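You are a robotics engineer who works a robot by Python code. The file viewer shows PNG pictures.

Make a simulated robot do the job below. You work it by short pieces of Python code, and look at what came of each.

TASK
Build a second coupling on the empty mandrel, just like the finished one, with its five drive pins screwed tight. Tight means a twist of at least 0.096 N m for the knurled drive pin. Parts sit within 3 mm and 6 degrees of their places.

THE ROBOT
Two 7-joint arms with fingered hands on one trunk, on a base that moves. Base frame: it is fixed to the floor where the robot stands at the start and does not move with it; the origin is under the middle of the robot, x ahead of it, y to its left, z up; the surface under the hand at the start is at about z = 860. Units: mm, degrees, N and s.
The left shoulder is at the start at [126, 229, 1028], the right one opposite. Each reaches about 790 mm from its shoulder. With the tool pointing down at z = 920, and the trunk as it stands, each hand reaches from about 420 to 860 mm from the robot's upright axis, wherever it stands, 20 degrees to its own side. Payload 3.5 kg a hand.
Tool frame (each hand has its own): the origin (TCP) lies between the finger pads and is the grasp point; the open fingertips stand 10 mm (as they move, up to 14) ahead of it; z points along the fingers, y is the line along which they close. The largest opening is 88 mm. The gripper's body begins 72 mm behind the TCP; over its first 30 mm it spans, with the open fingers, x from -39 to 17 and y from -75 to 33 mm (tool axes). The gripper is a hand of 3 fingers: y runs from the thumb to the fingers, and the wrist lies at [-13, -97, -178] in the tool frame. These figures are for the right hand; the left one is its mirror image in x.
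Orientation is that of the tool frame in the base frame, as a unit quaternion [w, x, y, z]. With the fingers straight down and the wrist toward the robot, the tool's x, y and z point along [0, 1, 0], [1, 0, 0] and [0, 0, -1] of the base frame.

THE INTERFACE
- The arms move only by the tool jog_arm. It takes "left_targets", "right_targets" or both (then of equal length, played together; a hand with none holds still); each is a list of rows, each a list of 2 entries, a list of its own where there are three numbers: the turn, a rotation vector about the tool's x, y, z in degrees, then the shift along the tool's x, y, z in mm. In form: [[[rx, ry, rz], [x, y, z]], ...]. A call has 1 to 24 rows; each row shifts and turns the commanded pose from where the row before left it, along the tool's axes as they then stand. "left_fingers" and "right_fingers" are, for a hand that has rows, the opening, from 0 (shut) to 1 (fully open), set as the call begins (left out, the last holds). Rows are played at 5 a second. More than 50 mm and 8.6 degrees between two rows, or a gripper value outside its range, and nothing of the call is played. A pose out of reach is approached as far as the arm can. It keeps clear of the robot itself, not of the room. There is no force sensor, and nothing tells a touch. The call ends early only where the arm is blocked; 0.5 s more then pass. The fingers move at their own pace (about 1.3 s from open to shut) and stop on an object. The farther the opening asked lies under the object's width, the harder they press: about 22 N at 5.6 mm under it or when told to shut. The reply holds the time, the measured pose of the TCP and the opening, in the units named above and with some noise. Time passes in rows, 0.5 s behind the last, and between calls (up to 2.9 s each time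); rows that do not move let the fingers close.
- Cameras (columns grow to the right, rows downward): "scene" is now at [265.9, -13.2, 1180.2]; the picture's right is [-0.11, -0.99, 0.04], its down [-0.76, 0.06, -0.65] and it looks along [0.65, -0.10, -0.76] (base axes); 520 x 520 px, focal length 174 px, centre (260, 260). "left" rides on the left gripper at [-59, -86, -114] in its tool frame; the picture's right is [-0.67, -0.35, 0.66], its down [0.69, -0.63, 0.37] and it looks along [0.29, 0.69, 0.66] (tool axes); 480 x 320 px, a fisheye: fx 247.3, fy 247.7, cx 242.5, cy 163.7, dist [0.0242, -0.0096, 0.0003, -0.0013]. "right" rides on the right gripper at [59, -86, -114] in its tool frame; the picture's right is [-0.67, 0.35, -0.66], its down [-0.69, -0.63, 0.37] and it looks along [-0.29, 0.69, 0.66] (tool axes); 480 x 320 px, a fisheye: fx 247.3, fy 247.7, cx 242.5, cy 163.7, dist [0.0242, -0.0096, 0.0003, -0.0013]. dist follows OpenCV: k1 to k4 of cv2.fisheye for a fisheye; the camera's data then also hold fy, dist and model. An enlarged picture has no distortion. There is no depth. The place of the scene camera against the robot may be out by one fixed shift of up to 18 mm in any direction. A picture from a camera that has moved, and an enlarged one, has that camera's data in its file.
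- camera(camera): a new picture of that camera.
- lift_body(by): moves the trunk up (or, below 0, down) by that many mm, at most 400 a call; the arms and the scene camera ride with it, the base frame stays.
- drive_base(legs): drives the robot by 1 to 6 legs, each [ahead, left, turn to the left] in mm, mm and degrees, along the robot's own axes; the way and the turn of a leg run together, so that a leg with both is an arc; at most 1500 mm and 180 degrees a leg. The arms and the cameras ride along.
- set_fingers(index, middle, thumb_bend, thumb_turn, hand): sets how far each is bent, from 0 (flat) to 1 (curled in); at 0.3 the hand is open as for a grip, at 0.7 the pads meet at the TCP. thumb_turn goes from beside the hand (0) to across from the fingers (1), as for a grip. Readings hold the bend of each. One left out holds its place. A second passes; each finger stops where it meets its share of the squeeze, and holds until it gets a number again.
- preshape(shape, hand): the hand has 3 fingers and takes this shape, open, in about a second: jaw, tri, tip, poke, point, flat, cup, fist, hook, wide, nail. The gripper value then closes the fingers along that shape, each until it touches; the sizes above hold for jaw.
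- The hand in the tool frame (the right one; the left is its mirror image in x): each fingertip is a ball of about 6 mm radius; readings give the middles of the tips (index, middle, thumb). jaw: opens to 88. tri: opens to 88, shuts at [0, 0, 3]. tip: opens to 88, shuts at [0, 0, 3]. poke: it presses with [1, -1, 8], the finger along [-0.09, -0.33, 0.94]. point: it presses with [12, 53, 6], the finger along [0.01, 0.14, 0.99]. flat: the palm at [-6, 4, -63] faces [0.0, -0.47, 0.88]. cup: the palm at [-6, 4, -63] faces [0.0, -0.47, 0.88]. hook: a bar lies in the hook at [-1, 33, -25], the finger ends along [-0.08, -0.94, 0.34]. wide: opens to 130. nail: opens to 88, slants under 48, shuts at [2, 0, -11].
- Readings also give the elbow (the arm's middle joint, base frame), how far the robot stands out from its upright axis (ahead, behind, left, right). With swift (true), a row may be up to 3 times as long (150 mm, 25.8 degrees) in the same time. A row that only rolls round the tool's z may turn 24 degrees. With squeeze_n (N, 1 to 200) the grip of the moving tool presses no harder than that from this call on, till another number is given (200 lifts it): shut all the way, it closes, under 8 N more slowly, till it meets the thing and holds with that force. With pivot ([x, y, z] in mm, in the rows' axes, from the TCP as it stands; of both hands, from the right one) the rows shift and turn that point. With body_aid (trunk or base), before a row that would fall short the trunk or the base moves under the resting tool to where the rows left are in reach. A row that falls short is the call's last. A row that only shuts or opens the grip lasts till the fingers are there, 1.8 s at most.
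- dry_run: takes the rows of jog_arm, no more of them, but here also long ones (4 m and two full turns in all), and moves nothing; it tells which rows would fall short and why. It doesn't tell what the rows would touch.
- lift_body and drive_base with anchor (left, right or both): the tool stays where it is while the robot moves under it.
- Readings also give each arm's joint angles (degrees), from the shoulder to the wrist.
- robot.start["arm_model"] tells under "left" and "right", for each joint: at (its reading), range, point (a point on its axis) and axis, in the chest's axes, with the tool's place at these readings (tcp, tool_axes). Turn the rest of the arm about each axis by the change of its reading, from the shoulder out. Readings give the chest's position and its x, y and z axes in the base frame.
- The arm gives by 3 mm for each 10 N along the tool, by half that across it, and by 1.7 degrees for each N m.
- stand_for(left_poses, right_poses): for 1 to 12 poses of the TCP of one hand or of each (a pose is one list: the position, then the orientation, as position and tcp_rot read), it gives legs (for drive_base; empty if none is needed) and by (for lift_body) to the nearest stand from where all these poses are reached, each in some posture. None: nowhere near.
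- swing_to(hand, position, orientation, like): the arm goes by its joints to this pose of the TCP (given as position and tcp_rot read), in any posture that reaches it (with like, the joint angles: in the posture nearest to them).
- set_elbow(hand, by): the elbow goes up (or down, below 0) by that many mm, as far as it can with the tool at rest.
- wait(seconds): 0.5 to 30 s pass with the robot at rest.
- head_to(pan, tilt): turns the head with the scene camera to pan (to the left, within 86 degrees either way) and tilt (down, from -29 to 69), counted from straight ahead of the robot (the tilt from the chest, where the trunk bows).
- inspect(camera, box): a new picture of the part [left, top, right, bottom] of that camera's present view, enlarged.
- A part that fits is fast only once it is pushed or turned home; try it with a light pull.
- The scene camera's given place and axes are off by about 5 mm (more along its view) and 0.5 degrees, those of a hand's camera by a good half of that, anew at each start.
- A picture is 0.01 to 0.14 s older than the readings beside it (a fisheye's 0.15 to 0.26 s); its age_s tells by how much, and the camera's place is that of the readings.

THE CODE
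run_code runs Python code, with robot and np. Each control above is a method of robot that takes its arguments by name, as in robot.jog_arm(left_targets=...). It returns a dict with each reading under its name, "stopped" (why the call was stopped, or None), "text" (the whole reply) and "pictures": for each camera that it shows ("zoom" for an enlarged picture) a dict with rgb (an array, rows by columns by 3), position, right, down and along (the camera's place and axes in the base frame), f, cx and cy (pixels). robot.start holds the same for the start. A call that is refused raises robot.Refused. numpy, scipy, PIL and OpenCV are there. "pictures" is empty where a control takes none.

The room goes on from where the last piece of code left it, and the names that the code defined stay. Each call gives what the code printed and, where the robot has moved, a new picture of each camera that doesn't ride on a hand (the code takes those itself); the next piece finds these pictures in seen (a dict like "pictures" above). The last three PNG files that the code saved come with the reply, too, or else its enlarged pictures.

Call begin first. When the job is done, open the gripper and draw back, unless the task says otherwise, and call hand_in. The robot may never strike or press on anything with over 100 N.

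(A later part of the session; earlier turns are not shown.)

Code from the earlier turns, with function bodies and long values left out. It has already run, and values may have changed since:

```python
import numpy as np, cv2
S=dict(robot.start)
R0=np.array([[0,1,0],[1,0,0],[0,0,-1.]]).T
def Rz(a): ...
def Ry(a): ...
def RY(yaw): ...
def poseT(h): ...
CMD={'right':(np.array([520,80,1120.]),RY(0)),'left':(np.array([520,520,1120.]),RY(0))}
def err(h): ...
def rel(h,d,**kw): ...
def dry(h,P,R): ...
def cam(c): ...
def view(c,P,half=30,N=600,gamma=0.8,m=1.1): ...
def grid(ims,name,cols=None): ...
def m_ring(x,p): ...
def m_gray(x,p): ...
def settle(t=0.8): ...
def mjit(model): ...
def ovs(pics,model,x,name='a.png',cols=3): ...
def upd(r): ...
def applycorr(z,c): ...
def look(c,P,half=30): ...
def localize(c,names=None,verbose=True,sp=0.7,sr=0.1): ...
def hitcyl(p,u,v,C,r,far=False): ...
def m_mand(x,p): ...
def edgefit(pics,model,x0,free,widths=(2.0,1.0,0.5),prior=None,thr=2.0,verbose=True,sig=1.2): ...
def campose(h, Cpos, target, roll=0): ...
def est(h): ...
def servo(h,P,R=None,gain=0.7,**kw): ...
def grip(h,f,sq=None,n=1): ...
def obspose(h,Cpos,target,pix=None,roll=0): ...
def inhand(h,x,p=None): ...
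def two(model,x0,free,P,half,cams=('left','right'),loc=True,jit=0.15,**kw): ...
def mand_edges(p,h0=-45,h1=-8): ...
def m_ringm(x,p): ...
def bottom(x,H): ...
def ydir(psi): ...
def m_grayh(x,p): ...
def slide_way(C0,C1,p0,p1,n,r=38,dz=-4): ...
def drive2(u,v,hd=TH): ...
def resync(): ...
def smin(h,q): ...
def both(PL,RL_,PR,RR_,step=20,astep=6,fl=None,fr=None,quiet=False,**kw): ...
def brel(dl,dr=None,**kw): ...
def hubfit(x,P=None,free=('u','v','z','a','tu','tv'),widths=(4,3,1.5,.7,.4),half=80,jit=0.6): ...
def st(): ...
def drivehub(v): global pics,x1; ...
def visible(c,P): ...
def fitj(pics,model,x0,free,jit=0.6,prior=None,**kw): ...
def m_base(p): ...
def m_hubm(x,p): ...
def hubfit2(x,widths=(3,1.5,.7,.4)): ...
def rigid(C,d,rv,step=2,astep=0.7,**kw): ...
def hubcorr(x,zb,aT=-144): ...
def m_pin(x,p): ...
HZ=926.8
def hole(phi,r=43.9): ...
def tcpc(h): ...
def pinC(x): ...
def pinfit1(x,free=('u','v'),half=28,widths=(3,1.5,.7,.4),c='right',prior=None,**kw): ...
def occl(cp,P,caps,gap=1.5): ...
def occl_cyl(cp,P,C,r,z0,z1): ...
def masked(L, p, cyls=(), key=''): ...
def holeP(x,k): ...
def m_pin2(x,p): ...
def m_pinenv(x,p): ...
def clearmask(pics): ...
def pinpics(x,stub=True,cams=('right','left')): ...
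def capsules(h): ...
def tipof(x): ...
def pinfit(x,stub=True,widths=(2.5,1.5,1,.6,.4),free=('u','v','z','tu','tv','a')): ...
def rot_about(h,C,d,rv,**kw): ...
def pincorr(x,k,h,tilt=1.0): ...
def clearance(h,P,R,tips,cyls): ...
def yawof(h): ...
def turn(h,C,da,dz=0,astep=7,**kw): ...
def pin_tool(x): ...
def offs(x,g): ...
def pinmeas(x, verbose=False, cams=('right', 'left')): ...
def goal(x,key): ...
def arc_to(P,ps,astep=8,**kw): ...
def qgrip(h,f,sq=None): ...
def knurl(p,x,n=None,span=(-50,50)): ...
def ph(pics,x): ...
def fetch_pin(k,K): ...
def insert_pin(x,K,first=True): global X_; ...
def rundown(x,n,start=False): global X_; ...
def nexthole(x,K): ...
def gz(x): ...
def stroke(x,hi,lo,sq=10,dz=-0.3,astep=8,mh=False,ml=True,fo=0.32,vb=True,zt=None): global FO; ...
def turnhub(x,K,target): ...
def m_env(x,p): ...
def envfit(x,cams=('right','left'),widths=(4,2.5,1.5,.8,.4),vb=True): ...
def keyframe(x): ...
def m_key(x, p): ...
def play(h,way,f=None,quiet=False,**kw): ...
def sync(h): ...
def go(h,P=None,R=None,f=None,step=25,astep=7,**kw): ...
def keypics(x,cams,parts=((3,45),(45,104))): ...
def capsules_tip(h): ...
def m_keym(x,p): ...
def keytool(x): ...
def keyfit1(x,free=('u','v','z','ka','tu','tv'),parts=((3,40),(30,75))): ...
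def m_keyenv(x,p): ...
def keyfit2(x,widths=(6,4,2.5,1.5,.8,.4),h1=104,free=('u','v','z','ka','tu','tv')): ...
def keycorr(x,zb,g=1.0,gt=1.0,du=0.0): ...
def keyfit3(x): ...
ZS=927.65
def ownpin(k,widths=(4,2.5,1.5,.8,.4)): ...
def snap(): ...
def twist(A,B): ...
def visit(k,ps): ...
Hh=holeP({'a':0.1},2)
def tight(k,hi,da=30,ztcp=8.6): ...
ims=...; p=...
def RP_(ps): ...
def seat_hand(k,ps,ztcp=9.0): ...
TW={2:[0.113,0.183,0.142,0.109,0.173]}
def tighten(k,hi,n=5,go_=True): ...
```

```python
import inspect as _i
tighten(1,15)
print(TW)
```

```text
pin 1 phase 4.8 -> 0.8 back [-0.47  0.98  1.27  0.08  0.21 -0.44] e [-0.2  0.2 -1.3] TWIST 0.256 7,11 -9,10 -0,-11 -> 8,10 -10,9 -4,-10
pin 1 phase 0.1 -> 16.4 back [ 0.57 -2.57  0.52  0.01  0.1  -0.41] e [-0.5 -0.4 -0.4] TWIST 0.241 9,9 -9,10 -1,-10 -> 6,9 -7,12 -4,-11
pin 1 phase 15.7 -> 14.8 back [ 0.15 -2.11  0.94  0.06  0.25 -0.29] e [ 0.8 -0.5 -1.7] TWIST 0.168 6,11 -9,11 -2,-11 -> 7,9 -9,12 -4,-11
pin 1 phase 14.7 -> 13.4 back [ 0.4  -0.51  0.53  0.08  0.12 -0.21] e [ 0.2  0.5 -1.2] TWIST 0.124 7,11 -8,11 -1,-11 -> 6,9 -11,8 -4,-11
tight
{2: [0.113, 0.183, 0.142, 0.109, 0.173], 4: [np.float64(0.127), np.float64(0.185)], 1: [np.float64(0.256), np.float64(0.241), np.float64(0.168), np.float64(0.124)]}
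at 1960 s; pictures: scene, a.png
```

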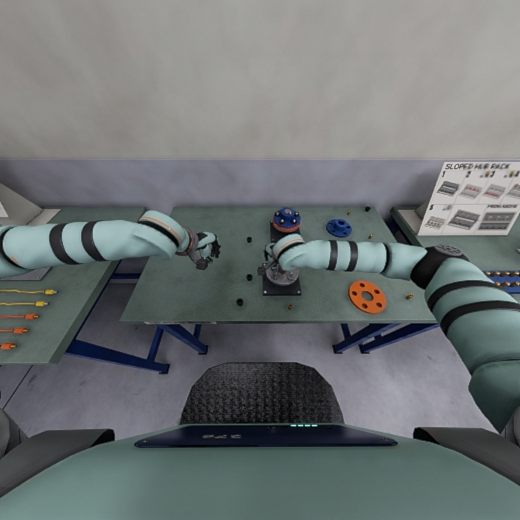

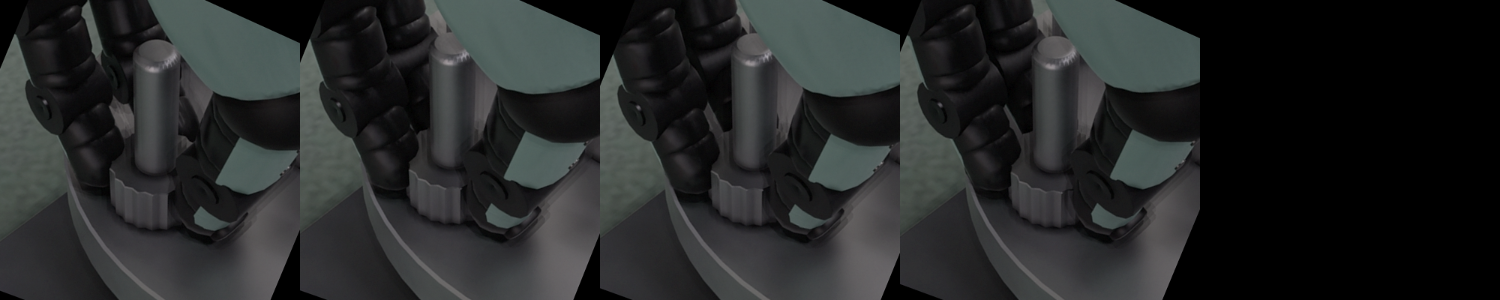

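```python
tighten(0,100)
print(TW)
```

```text
pin 0 phase 4.9 -> 5.5 back [ 1.93 -0.59  0.88 -0.27 -0.06 -0.27] e [ 0.7  0.4 -1.6] TWIST 0.161 9,10 -8,12 0,-10 -> 7,9 -13,10 -4,-8
pin 0 phase 4.0 -> 3.1 back [ 1.91 -0.41  1.19 -0.22 -0.05 -0.3 ] e [-0.4  0.  -0.1] TWIST 0.177 7,11 -9,12 0,-10 -> 8,10 -8,12 -5,-10
tight
{2: [0.113, 0.183, 0.142, 0.109, 0.173], 4: [np.float64(0.127), np.float64(0.185)], 1: [np.float64(0.256), np.float64(0.241), np.float64(0.168), np.float64(0.124)], 0: [np.float64(0.161), np.float64(0.177)]}
at 2001 s; pictures: scene, a.png
```

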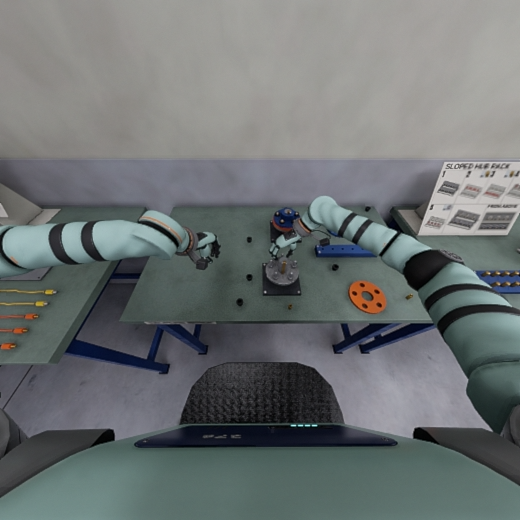

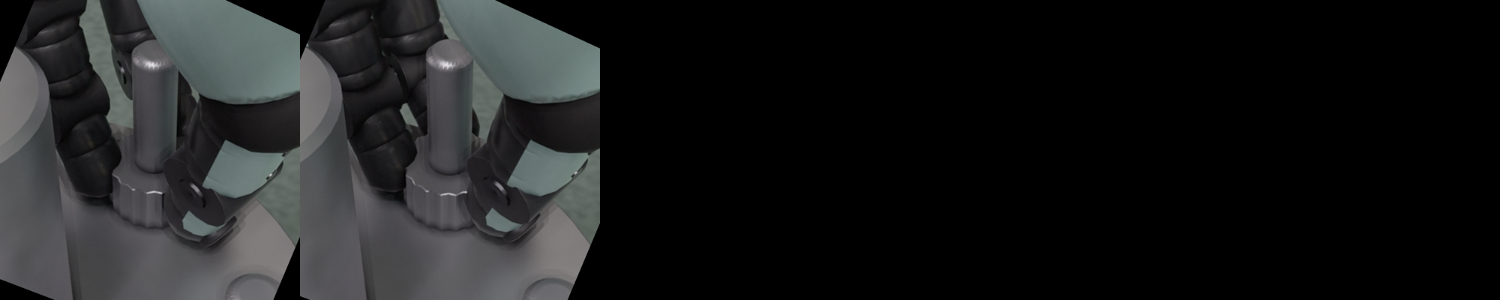

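```python
h_,p,tw,dp=tight(0,100,30,9.2); TW[0].append(round(tw,3))
tighten(3,-22)
print(TW)
```

```text
pin 0 phase 1.9 -> 1.8 back [ 1.77  1.35  0.55 -0.06  0.01 -0.35] e [-0.4 -0.5 -1. ] TWIST 0.209 6,11 -7,11 0,-11 -> 6,9 -5,12 -4,-10
pin 3 phase 19.3 -> 16.8 back [-0.93  3.51  0.64  0.37  0.51 -0.09] e [-0.  -0.3  0.1] TWIST 0.051 8,8 -8,7 -6,-14 -> 5,7 -12,2 -13,-6
pin 3 phase 18.2 -> 16.4 back [ 1.22  5.07 -0.    0.44  0.4   0.24] e [-0.1  0.9 -0.2] TWIST -0.138 8,12 -6,12 -0,-20 -> 12,6 -8,-0 -7,-7
pin 3 phase 18.4 -> 3.2 back [-1.6   1.92  0.98  0.36  0.37 -0.04] e [-0.2  0.2 -0.3] TWIST 0.023 7,11 -7,9 -1,-21 -> 2,8 -8,6 -7,-13
pin 3 phase 14.0 -> 15.4 back [1.81 5.48 0.12 0.49 0.37 0.05] e [-1.5  2.4 -0.2] TWIST -0.031 8,9 -7,6 -1,-22 -> 6,6 -6,1 -5,-13
pin 3 phase 16.4 -> 14.3 back [-0.43  2.69  0.94  0.26  0.3  -0.02] e [-0.5  0.3 -0.1] TWIST 0.011 7,10 -7,10 -2,-19 -> 7,8 -6,8 -8,-11
{2: [0.113, 0.183, 0.142, 0.109, 0.173], 4: [np.float64(0.127), np.float64(0.185)], 1: [np.float64(0.256), np.float64(0.241), np.float64(0.168), np.float64(0.124)], 0: [np.float64(0.161), np.float64(0.177), np.float64(0.209)], 3: [np.float64(0.051), np.float64(-0.138), np.float64(0.023), np.float64(-0.031), np.float64(0.011)]}
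at 2102 s; pictures: scene, a.png
```

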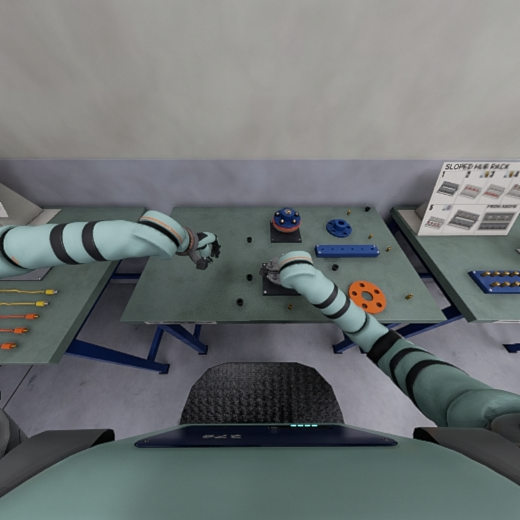

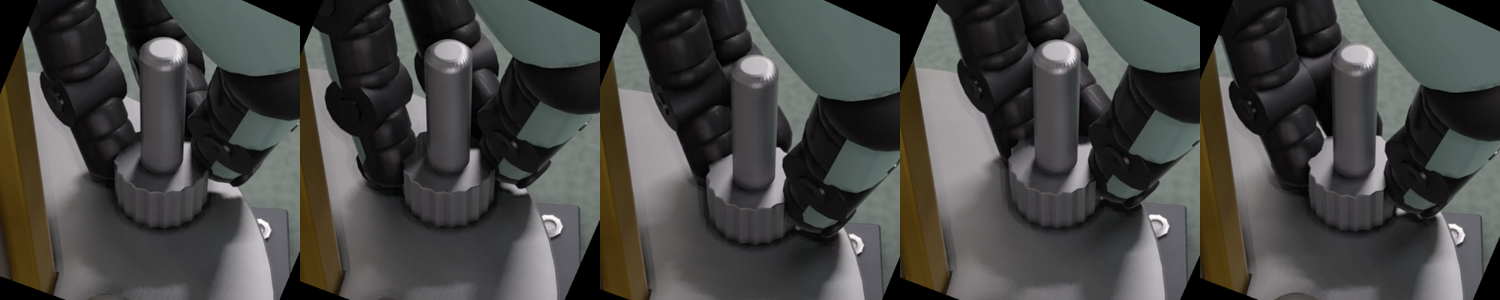

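```python
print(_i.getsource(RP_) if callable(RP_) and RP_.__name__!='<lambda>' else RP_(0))
print(poseT('right'), S['right_fingertips'], S['right_joints'] if 'right_joints' in S else [k for k in S])
y,p=ownpin(3); print(y)
a=cam('right')
Hh=holeP({'a':0.1},3)
v2=view('right',Hh+[0,0,15],60,N=700)
grid([v2['rgb'],cv2.resize(p['rgb'],(700,700))],'a.png',2)
```

```text
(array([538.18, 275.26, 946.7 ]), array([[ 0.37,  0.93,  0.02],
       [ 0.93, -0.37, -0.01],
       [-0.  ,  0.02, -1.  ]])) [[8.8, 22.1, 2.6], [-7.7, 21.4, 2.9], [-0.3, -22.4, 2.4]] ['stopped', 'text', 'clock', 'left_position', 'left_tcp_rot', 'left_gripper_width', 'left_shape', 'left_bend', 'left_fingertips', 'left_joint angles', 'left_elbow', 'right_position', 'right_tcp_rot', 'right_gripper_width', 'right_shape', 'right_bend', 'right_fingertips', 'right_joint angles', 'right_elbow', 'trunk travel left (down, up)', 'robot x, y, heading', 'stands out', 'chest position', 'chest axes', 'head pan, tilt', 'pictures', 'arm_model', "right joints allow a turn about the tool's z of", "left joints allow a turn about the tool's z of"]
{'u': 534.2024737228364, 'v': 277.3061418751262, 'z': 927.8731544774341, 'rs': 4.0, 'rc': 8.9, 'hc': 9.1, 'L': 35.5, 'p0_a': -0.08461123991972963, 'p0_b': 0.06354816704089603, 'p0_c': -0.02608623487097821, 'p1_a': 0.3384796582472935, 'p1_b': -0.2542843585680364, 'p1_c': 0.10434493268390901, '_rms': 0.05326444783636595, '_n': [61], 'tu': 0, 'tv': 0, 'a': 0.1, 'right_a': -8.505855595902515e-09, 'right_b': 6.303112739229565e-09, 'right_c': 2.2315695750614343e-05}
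at 2102 s; pictures: a.png
```

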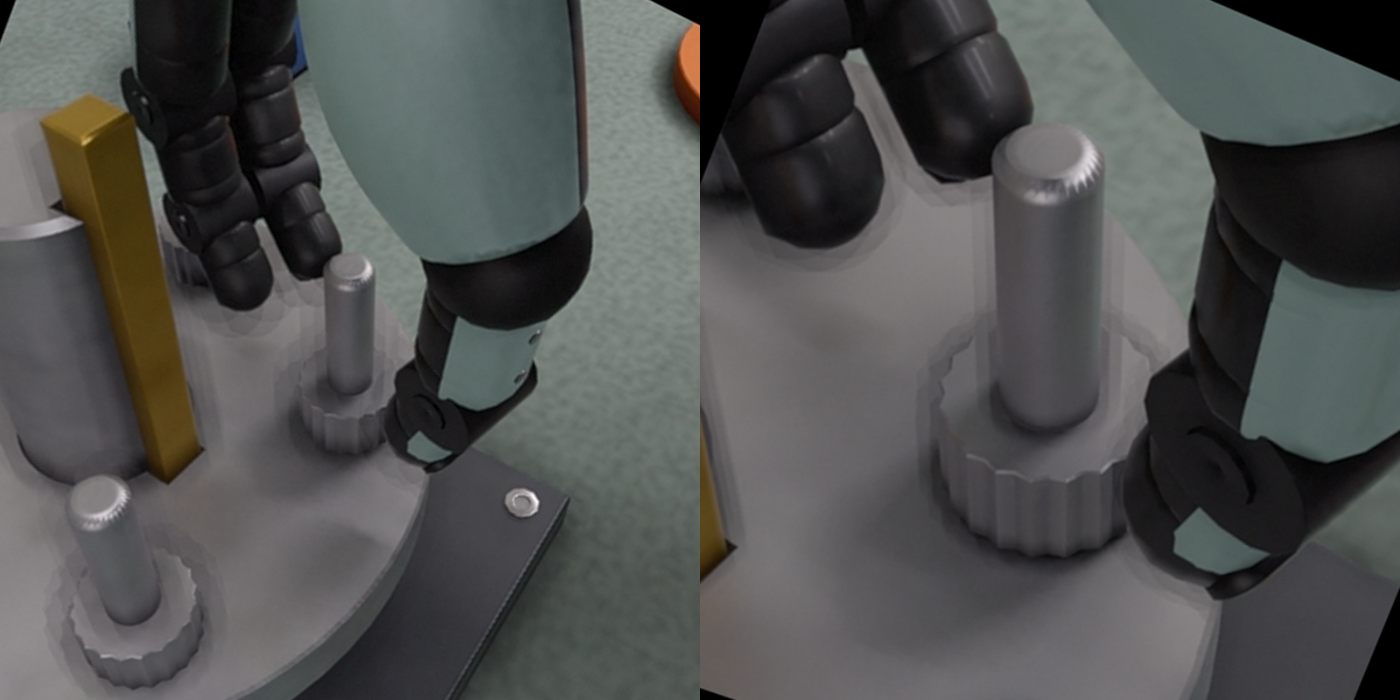

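```python
TW[3]=[]
ims=[]
for i in range(2):
    h_,p,tw,dp=tight(3,-36,30,10.0); ims.append(h_['rgb']); TW[3].append(round(tw,3))
grid(ims,'a.png',2)
```

```text
Traceback (most recent call last):
  File "code135", line 4, in <module>
    h_,p,tw,dp=tight(3,-36,30,10.0); ims.append(h_['rgb']); TW[3].append(round(tw,3))
               ~~~~~^^^^^^^^^^^^^^^
  File "code128", line 8, in tight
    turn('right',CMD['right'][0],-da,astep=4); A=snap(); t1=S['right_fingertips']
    ~~~~^^^^^^^^^^^^^^^^^^^^^^^^^^^^^^^^^^^^^
  File "code77", line 6, in turn
    return play(h,[(C+Rz(da*k/n)@(P0-C)+[0,0,dz*k/n],Rz(da*k/n)@Ra) for k in range(1,n+1)],quiet=True,**kw)
  File "code112", line 15, in play
    CMD[h]=poseT(h); raise RuntimeError('move off: %s %s %s'%(r['stopped'],e,odd))
                     ^^^^^^^^^^^^^^^^^^^^^^^^^^^^^^^^^^^^^^^^^^^^^^^^^^^^^^^^^^^^^
RuntimeError: move off: None (array([-1.87,  0.3 ,  0.4 ]), array([-0.15,  0.34,  9.7 ])) []
at 2111 s; pictures: scene, 3404_zoom.png, 3408_zoom.png, 3412_zoom.png
```

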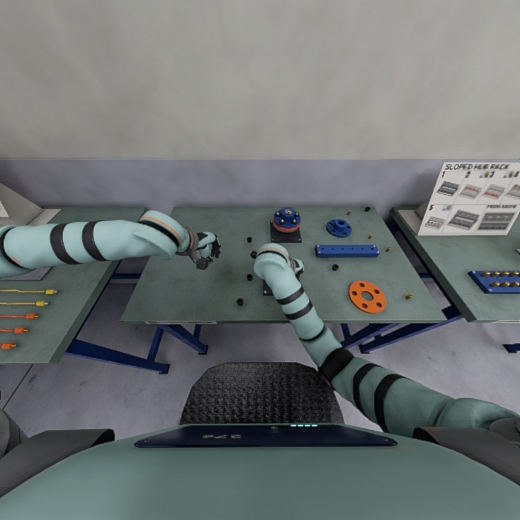

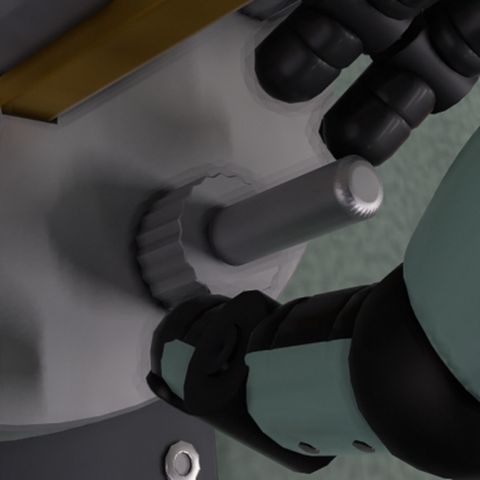

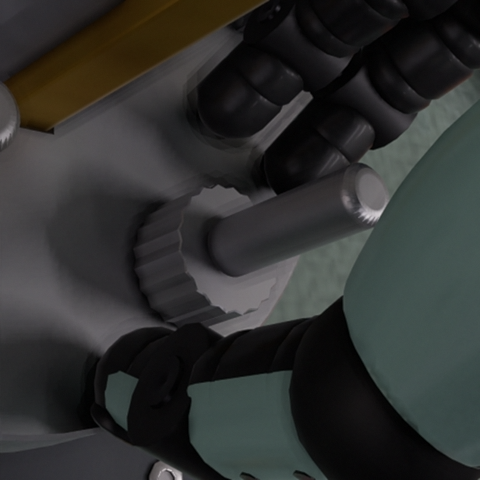

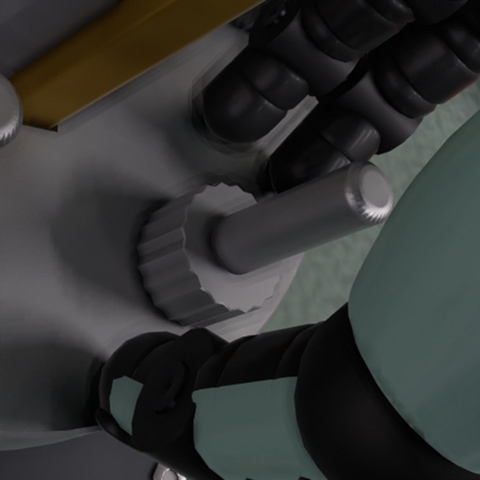

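```python
A=snap(); print(S['right_fingertips'],S['right_joint angles'],S['right_elbow'])
held=view('right',holeP({'a':0.1},3)+[0,0,12],28,N=500)
qgrip('right',0.36); B=snap(); d,n,m=twist(A,B); print(d,-d[5]/1.7)
print(robot.start['arm_model']['right'])
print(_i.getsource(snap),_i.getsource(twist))
print(S["right joints allow a turn about the tool's z of"])
grid([held['rgb']],'a.png',1)
```

```text
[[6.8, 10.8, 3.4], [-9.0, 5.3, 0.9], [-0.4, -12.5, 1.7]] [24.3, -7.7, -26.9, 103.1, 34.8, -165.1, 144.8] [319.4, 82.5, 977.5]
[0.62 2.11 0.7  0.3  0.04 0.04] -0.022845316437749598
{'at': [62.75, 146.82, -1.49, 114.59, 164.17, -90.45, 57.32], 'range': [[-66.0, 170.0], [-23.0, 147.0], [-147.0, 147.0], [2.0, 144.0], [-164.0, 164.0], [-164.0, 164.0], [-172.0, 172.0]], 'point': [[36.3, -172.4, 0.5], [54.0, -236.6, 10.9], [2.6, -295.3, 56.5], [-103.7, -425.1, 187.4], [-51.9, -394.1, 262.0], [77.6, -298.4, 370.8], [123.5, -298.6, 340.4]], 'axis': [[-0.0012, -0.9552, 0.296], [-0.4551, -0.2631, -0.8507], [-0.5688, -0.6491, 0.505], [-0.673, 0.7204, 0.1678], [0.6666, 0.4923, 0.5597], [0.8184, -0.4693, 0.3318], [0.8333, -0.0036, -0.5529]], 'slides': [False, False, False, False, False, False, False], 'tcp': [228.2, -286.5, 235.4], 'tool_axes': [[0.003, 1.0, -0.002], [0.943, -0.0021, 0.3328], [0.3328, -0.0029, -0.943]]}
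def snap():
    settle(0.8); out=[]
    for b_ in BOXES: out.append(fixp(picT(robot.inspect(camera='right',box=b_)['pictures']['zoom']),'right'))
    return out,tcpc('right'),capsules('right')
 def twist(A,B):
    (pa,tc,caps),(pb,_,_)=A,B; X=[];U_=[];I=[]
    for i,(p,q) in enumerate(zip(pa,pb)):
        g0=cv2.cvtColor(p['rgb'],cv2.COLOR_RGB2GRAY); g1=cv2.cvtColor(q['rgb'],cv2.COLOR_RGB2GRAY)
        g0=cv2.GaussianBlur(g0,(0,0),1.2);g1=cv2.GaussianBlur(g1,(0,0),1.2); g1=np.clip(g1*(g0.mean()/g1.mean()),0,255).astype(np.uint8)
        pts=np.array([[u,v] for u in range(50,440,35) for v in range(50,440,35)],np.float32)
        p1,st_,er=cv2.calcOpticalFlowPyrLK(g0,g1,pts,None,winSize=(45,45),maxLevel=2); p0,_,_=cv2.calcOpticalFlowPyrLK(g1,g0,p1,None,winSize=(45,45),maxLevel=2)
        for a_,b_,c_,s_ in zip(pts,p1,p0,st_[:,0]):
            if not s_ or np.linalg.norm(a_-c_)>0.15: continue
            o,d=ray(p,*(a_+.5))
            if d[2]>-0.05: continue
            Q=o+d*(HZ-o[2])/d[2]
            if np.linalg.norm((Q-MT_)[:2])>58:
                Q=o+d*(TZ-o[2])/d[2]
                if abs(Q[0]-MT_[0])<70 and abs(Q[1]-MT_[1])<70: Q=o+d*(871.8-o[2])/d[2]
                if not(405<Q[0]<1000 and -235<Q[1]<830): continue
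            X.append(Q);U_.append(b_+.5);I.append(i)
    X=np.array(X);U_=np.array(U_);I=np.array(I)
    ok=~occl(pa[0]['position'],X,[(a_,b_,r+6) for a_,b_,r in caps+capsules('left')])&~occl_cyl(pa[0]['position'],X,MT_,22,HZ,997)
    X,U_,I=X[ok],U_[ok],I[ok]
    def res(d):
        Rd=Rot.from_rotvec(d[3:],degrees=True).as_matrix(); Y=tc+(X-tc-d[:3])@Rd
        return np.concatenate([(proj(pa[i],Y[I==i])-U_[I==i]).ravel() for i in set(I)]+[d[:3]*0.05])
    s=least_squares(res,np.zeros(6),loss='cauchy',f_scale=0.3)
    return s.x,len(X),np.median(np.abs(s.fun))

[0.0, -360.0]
at 2115 s; pictures: scene, a.png
```

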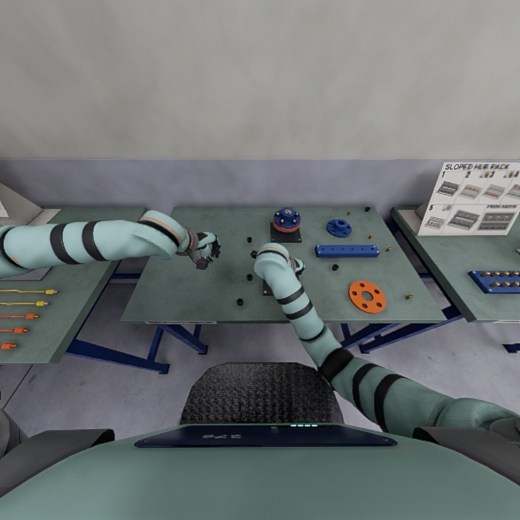

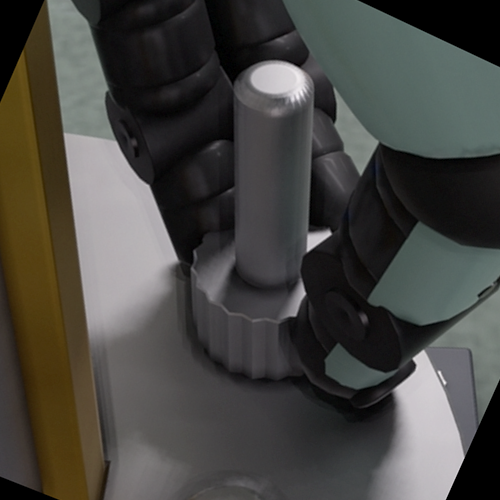

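```python
CMD['right']=poseT('right'); sync('right')
rel('right',[0,0,12],step=4,quiet=True)
go('right',holeP({'a':0.1},3)+[0,0,30],RP_(-40),step=5,astep=4)
go('right',holeP({'a':0.1},3)+[0,0,108],RP_(-40),step=12)
go('right',holeP({'a':0.1},3)+[0,0,108],RY(50),f=0.33)
go('right',holeP({'a':0.1},3)+[0,0,108],RY(148),f=0.33)
print(S['right_joint angles'],S['right_elbow'],S["right joints allow a turn about the tool's z of"],err('right'))
```

```text
Traceback (most recent call last):
  File "code137", line 2, in <module>
    rel('right',[0,0,12],step=4,quiet=True)
    ~~~^^^^^^^^^^^^^^^^^^^^^^^^^^^^^^^^^^^^
  File "code12", line 32, in rel
    def rel(h,d,**kw): return move(h,CMD[h][0]+np.array(d,float),**kw)
                              ~~~~^^^^^^^^^^^^^^^^^^^^^^^^^^^^^^^^^^^^
  File "code12", line 31, in move
    return play(h,interp(*CMD[h],P,R,step,astep),f,quiet,**kw)
  File "code112", line 15, in play
    CMD[h]=poseT(h); raise RuntimeError('move off: %s %s %s'%(r['stopped'],e,odd))
                     ^^^^^^^^^^^^^^^^^^^^^^^^^^^^^^^^^^^^^^^^^^^^^^^^^^^^^^^^^^^^^
RuntimeError: move off: None (array([  1.56,   0.11, -12.02]), array([ 0.05, -0.1 , -0.11])) []
at 2116 s; pictures: scene
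```

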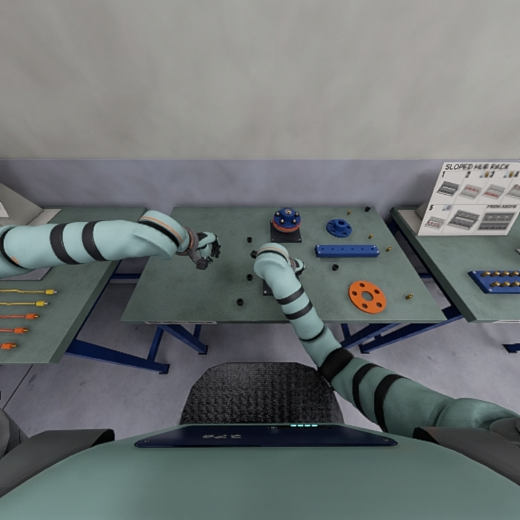

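```python
print(S['text'][:1500])
CMD['right']=poseT('right'); sync('right')
turn('right',CMD['right'][0],12,astep=4); settle()
print(poseT('right'),S['right_joint angles'],err('right'))
```

```text
clock: 0.0
left_position: [503.7, 110.2, 1215.3]
left_tcp_rot: [0.0, 0.707, 0.707, -0.001]
left_gripper_width: 87.6
left_shape: jaw
left_bend: [0.3, 0.3, 0.3, 0.97]
left_fingertips: [[-5.3, 49.4, 2.6], [8.9, 50.0, 2.7], [0.3, -50.3, 1.0]]
left_joint angles: [153.2, 61.1, -76.1, 85.0, 145.4, -127.4, 103.7]
left_elbow: [304.2, 344.2, 1241.8]
right_position: [366.6, -287.3, 1153.4]
right_tcp_rot: [0.002, 0.707, 0.707, 0.001]
right_gripper_width: 87.4
right_shape: jaw
right_bend: [0.3, 0.3, 0.3, 0.97]
right_fingertips: [[4.7, 49.1, 2.3], [-8.7, 49.5, 3.5], [-0.2, -49.8, 1.9]]
right_joint angles: [62.8, 146.8, -1.5, 114.6, 164.2, -90.5, 57.3]
right_elbow: [34.6, -424.1, 1220.4]
trunk travel left (down, up): [-100.0, 355.0]
robot x, y, heading: [-1.5, 2.0, -0.0]
stands out: [568.0, 241.0, 413.0, 503.0]
chest position: [71.3, 0.1, 1008.5]
chest axes: [[0.9451, 0.0002, -0.3267], [0.0, 1.0, 0.0006], [0.3267, -0.0005, 0.9451]]
head pan, tilt: [-6.6, 30.3]
(array([534.92, 277.36, 936.5 ]), array([[ 0.7 ,  0.71,  0.01],
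       [ 0.71, -0.7 , -0.01],
       [-0.  ,  0.02, -1.  ]])) [25.0, -0.1, -31.5, 108.2, 40.4, -159.4, 136.6] (array([ 1.69, -0.49, -0.02]), array([ 0.04,  0.32, -0.19]))
at 2118 s; pictures: scene
```

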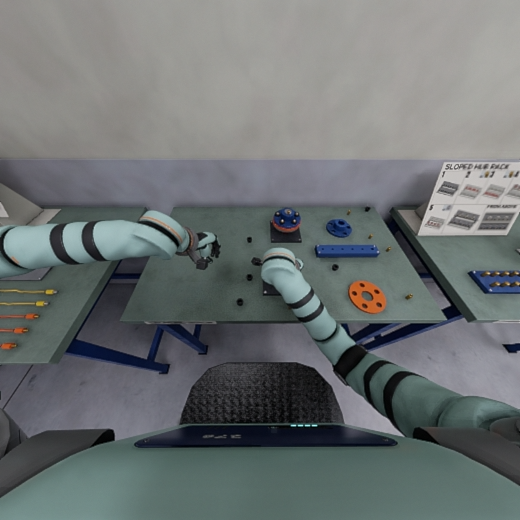

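```python
rel('right',[0,0,12],step=4,quiet=True)
go('right',holeP({'a':0.1},3)+[0,0,30],RP_(-35),step=5,astep=4)
go('right',holeP({'a':0.1},3)+[0,0,108],RP_(-35),step=12)
go('right',holeP({'a':0.1},3)+[0,0,108],RY(50),f=0.33)
go('right',holeP({'a':0.1},3)+[0,0,108],RY(148),f=0.33)
print(S['right_joint angles'],S['right_elbow'],S["right joints allow a turn about the tool's z of"],err('right'))
print(dry('right',holeP({'a':0.1},3)+[0,0,10],RY(148)))
```

```text
Traceback (most recent call last):
  File "code139", line 3, in <module>
    go('right',holeP({'a':0.1},3)+[0,0,108],RP_(-35),step=12)
    ~~^^^^^^^^^^^^^^^^^^^^^^^^^^^^^^^^^^^^^^^^^^^^^^^^^^^^^^^
  File "code112", line 24, in go
    sync(h); move(h,P,R,f,step,astep,quiet=True,**kw); sync(h)
             ~~~~^^^^^^^^^^^^^^^^^^^^^^^^^^^^^^^^^^^^
  File "code12", line 31, in move
    return play(h,interp(*CMD[h],P,R,step,astep),f,quiet,**kw)
  File "code112", line 15, in play
    CMD[h]=poseT(h); raise RuntimeError('move off: %s %s %s'%(r['stopped'],e,odd))
                     ^^^^^^^^^^^^^^^^^^^^^^^^^^^^^^^^^^^^^^^^^^^^^^^^^^^^^^^^^^^^^
RuntimeError: move off: None (array([  1.23,   0.44, -22.1 ]), array([-0.4 ,  0.06, -0.27])) []
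at 2124 s; pictures: scene
```

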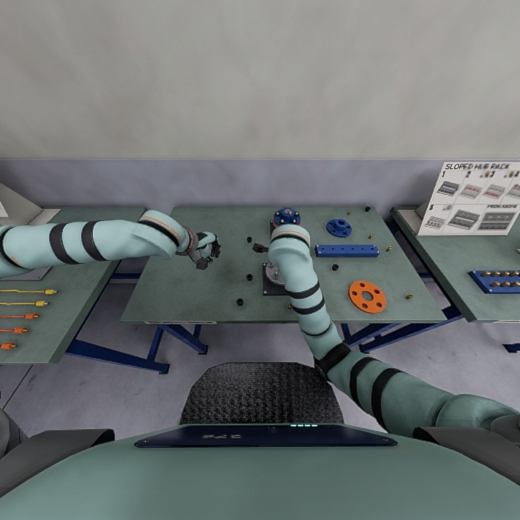

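```python
print(poseT('right'),S['right_joint angles'])
CMD['right']=poseT('right'); sync('right')
turn('right',CMD['right'][0],25,astep=5); settle()
go('right',holeP({'a':0.1},3)+[0,0,108],RY(-10),step=12)
go('right',holeP({'a':0.1},3)+[0,0,108],RY(60),f=0.33)
go('right',holeP({'a':0.1},3)+[0,0,108],RY(148),f=0.33)
print(S['right_joint angles'],S['right_elbow'],S["right joints allow a turn about the tool's z of"],err('right'))
print(dry('right',holeP({'a':0.1},3)+[0,0,10],RY(148)))
```

```text
(array([ 536.77,  275.54, 1012.7 ]), array([[ 0.58,  0.82,  0.02],
       [ 0.82, -0.58, -0.02],
       [-0.01,  0.03, -1.  ]])) [27.8, -9.2, -22.3, 116.4, 37.1, -165.2, 117.4]
[62.4, 33.7, -42.3, 82.2, 155.8, -138.8, -35.1] [399.8, -121.6, 1148.1] [170.0, -20.0] (array([ 0.95, -0.64, -0.68]), array([0.25, 0.06, 0.44]))
every row is in reach
right fingertips at the last pose, as now bent (base frame): [[584.0, 58.0, 934.0], [596.0, 66.0, 933.0], [614.0, 27.0, 934.0]]
at 2135 s; pictures: scene
```

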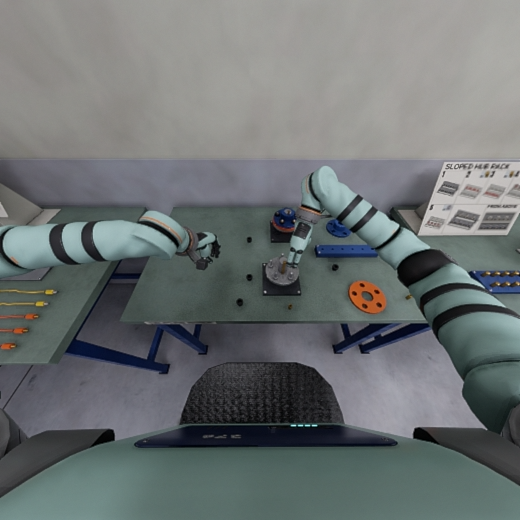

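```python
Hh=holeP({'a':0.1},3)
go('right',Hh+[0,0,75],step=12); v1=view('right',Hh+[0,0,35],60,N=500)
go('right',Hh+[0,0,22],step=10); v2=view('right',Hh+[0,0,25],60,N=500)
ims=[v1['rgb'],v2['rgb']]
for i in range(2):
    h_,p,tw,dp=tight(3,150,30,9.8); ims.append(cv2.resize(h_['rgb'],(500,500))); TW[3].append(round(tw,3))
grid(ims,'a.png',4)
```

```text
pin 3 phase 12.8 -> 11.0 back [ 0.6   0.27  1.13 -0.26 -0.16 -0.13] e [ 0.  -0.5 -0.8] TWIST 0.075 7,12 -7,11 1,-12 -> 8,11 -12,7 -3,-9
pin 3 phase 11.0 -> 11.0 back [-2.93 -0.14  0.7   0.02 -0.07 -0.13] e [ 0.  -0.2 -0.8] TWIST 0.077 7,10 -8,10 1,-12 -> 10,12 -9,4 -0,-9
at 2169 s; pictures: scene, a.png
```

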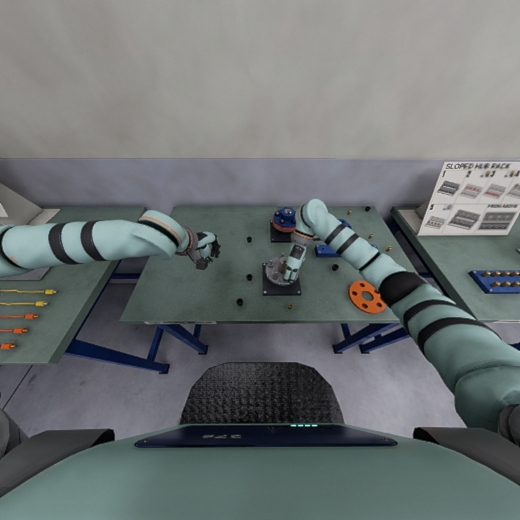

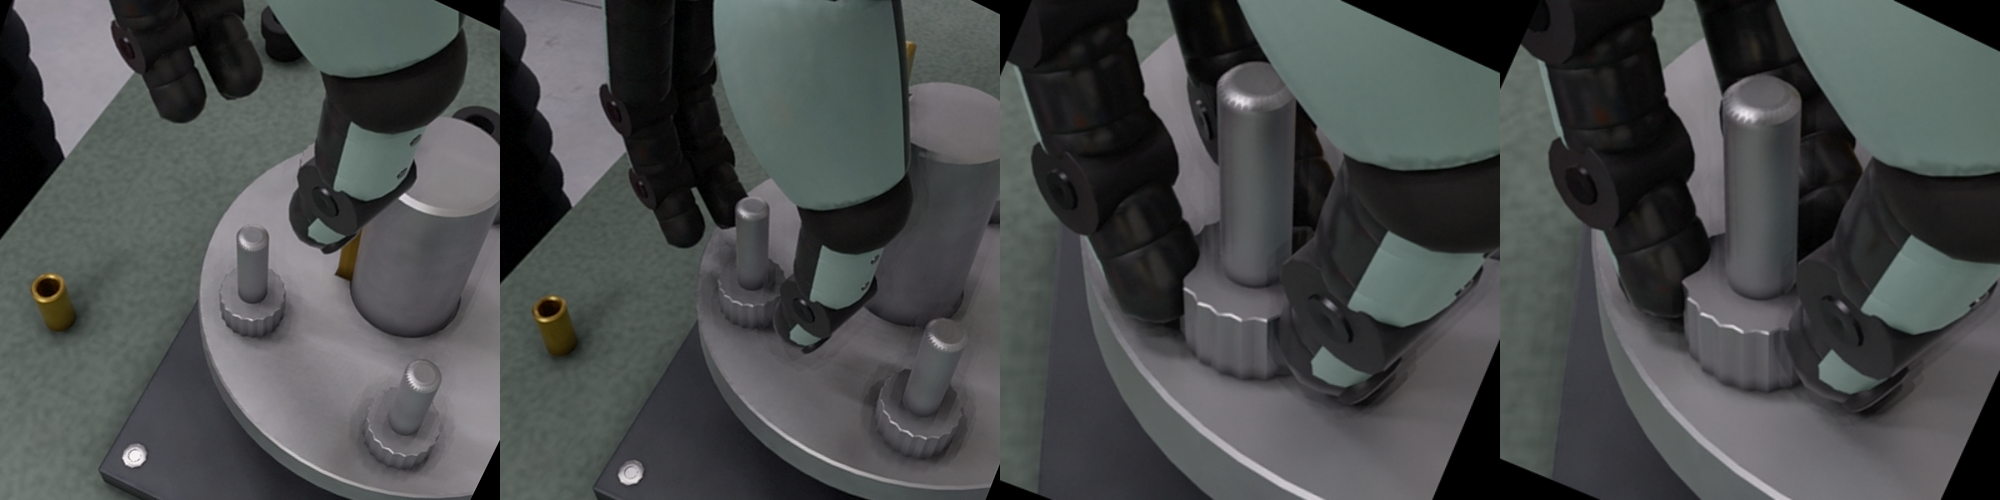

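```python
ims=[]
for i in range(3):
    h_,p,tw,dp=tight(3,153,30,8.8); ims.append(cv2.resize(h_['rgb'],(500,500))); TW[3].append(round(tw,3))
grid(ims,'a.png',3)
```

```text
pin 3 phase 10.5 -> 10.1 back [-1.28  1.58  0.82 -0.17  0.02 -0.21] e [-0.9 -0.1 -1.3] TWIST 0.125 8,12 -8,12 -0,-10 -> 8,9 -5,13 -3,-11
pin 3 phase 10.8 -> 11.0 back [-0.42 -1.7   0.49 -0.26 -0.2  -0.16] e [ 0.7  0.  -1.5] TWIST 0.094 11,6 -8,8 1,-12 -> 8,8 -11,4 -3,-13
pin 3 phase 11.4 -> 10.7 back [ 1.14  1.35  1.22 -0.27 -0.28 -0.25] e [-0.6 -0.  -1.4] TWIST 0.149 8,11 -8,11 -1,-9 -> 8,10 -8,12 -5,-10
at 2218 s; pictures: scene, a.png
```

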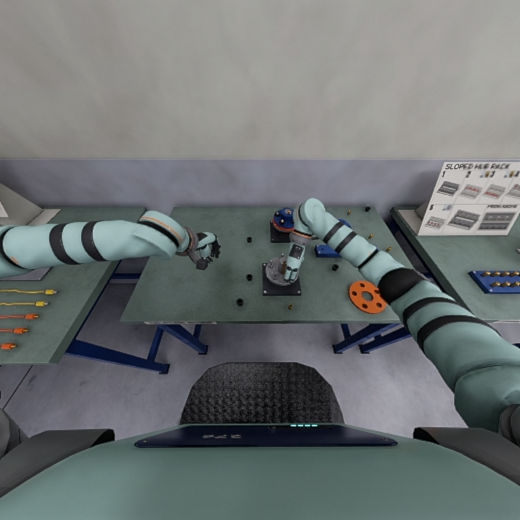

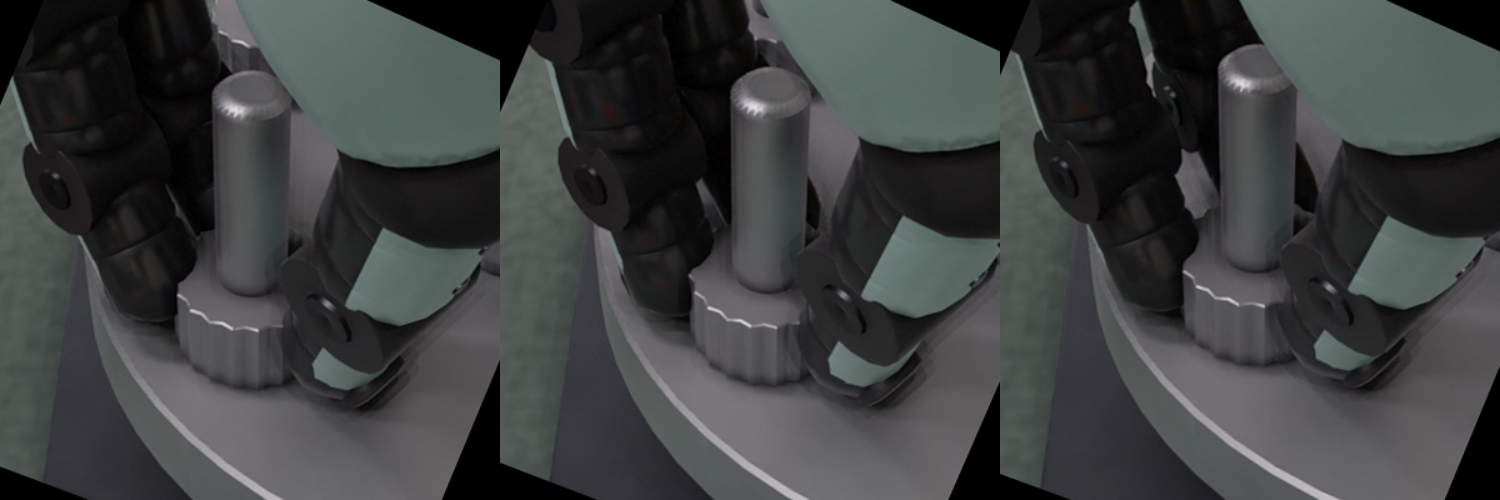

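```python
ims=[]
for hi in (157,150):
    h_,p,tw,dp=tight(3,hi,32,8.6); ims.append(cv2.resize(h_['rgb'],(500,500))); TW[3].append(round(tw,3))
grid(ims,'a.png',3); print(TW)
```

```text
pin 3 phase 10.4 -> 10.6 back [-5.29 -2.39  0.59 -0.27  0.24  0.08] e [ 0.2  0.1 -1.7] TWIST -0.049 8,10 -7,12 1,-12 -> 9,11 -6,7 -2,-10
pin 3 phase 11.3 -> 11.2 back [-3.38  0.81  0.43 -0.11 -0.03 -0.21] e [-0.1  0.5 -1.7] TWIST 0.121 8,11 -8,11 -0,-11 -> 7,12 -8,8 -2,-9
{2: [0.113, 0.183, 0.142, 0.109, 0.173], 4: [np.float64(0.127), np.float64(0.185)], 1: [np.float64(0.256), np.float64(0.241), np.float64(0.168), np.float64(0.124)], 0: [np.float64(0.161), np.float64(0.177), np.float64(0.209)], 3: [np.float64(0.075), np.float64(0.077), np.float64(0.125), np.float64(0.094), np.float64(0.149), np.float64(-0.049), np.float64(0.121)]}
at 2250 s; pictures: scene, a.png
```

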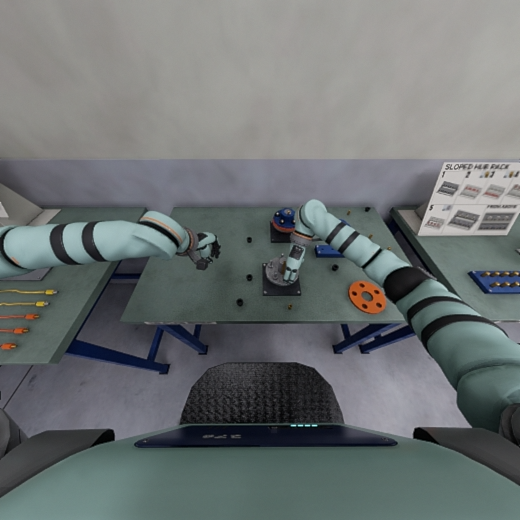

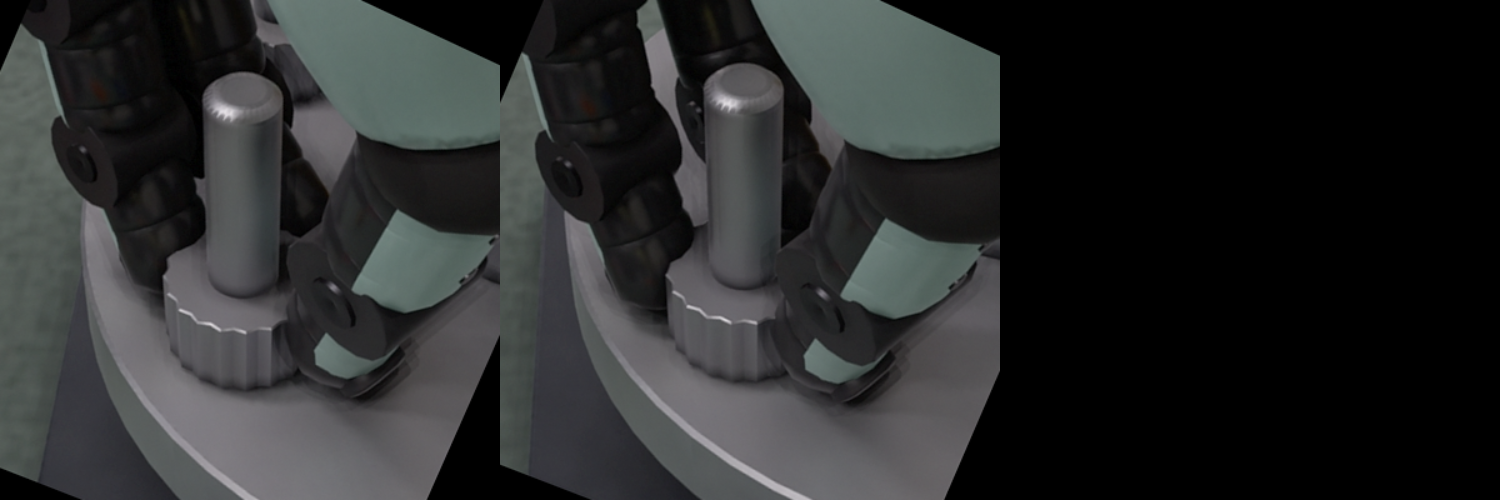

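```python
ims=[]
for hi in (163,163):
    h_,p,tw,dp=tight(3,hi,28,9.0); ims.append(cv2.resize(h_['rgb'],(500,500))); TW[3].append(round(tw,3))
grid(ims,'a.png',3); print(S['right_joint angles'])
```

```text
pin 3 phase 9.6 -> 9.2 back [ 0.68  1.56  1.   -0.25 -0.19 -0.32] e [ 0.1 -0.4 -1. ] TWIST 0.188 7,12 -8,11 -0,-11 -> 7,10 -8,11 -6,-11
pin 3 phase 9.5 -> 8.6 back [-1.16 -1.97  0.93 -0.27 -0.22 -0.23] e [ 0.6 -0.2 -1.2] TWIST 0.136 9,9 -5,9 0,-14 -> 9,9 -6,8 -1,-13
[60.3, 27.5, -50.8, 70.3, 149.5, -139.8, -57.1]
at 2282 s; pictures: scene, a.png
```

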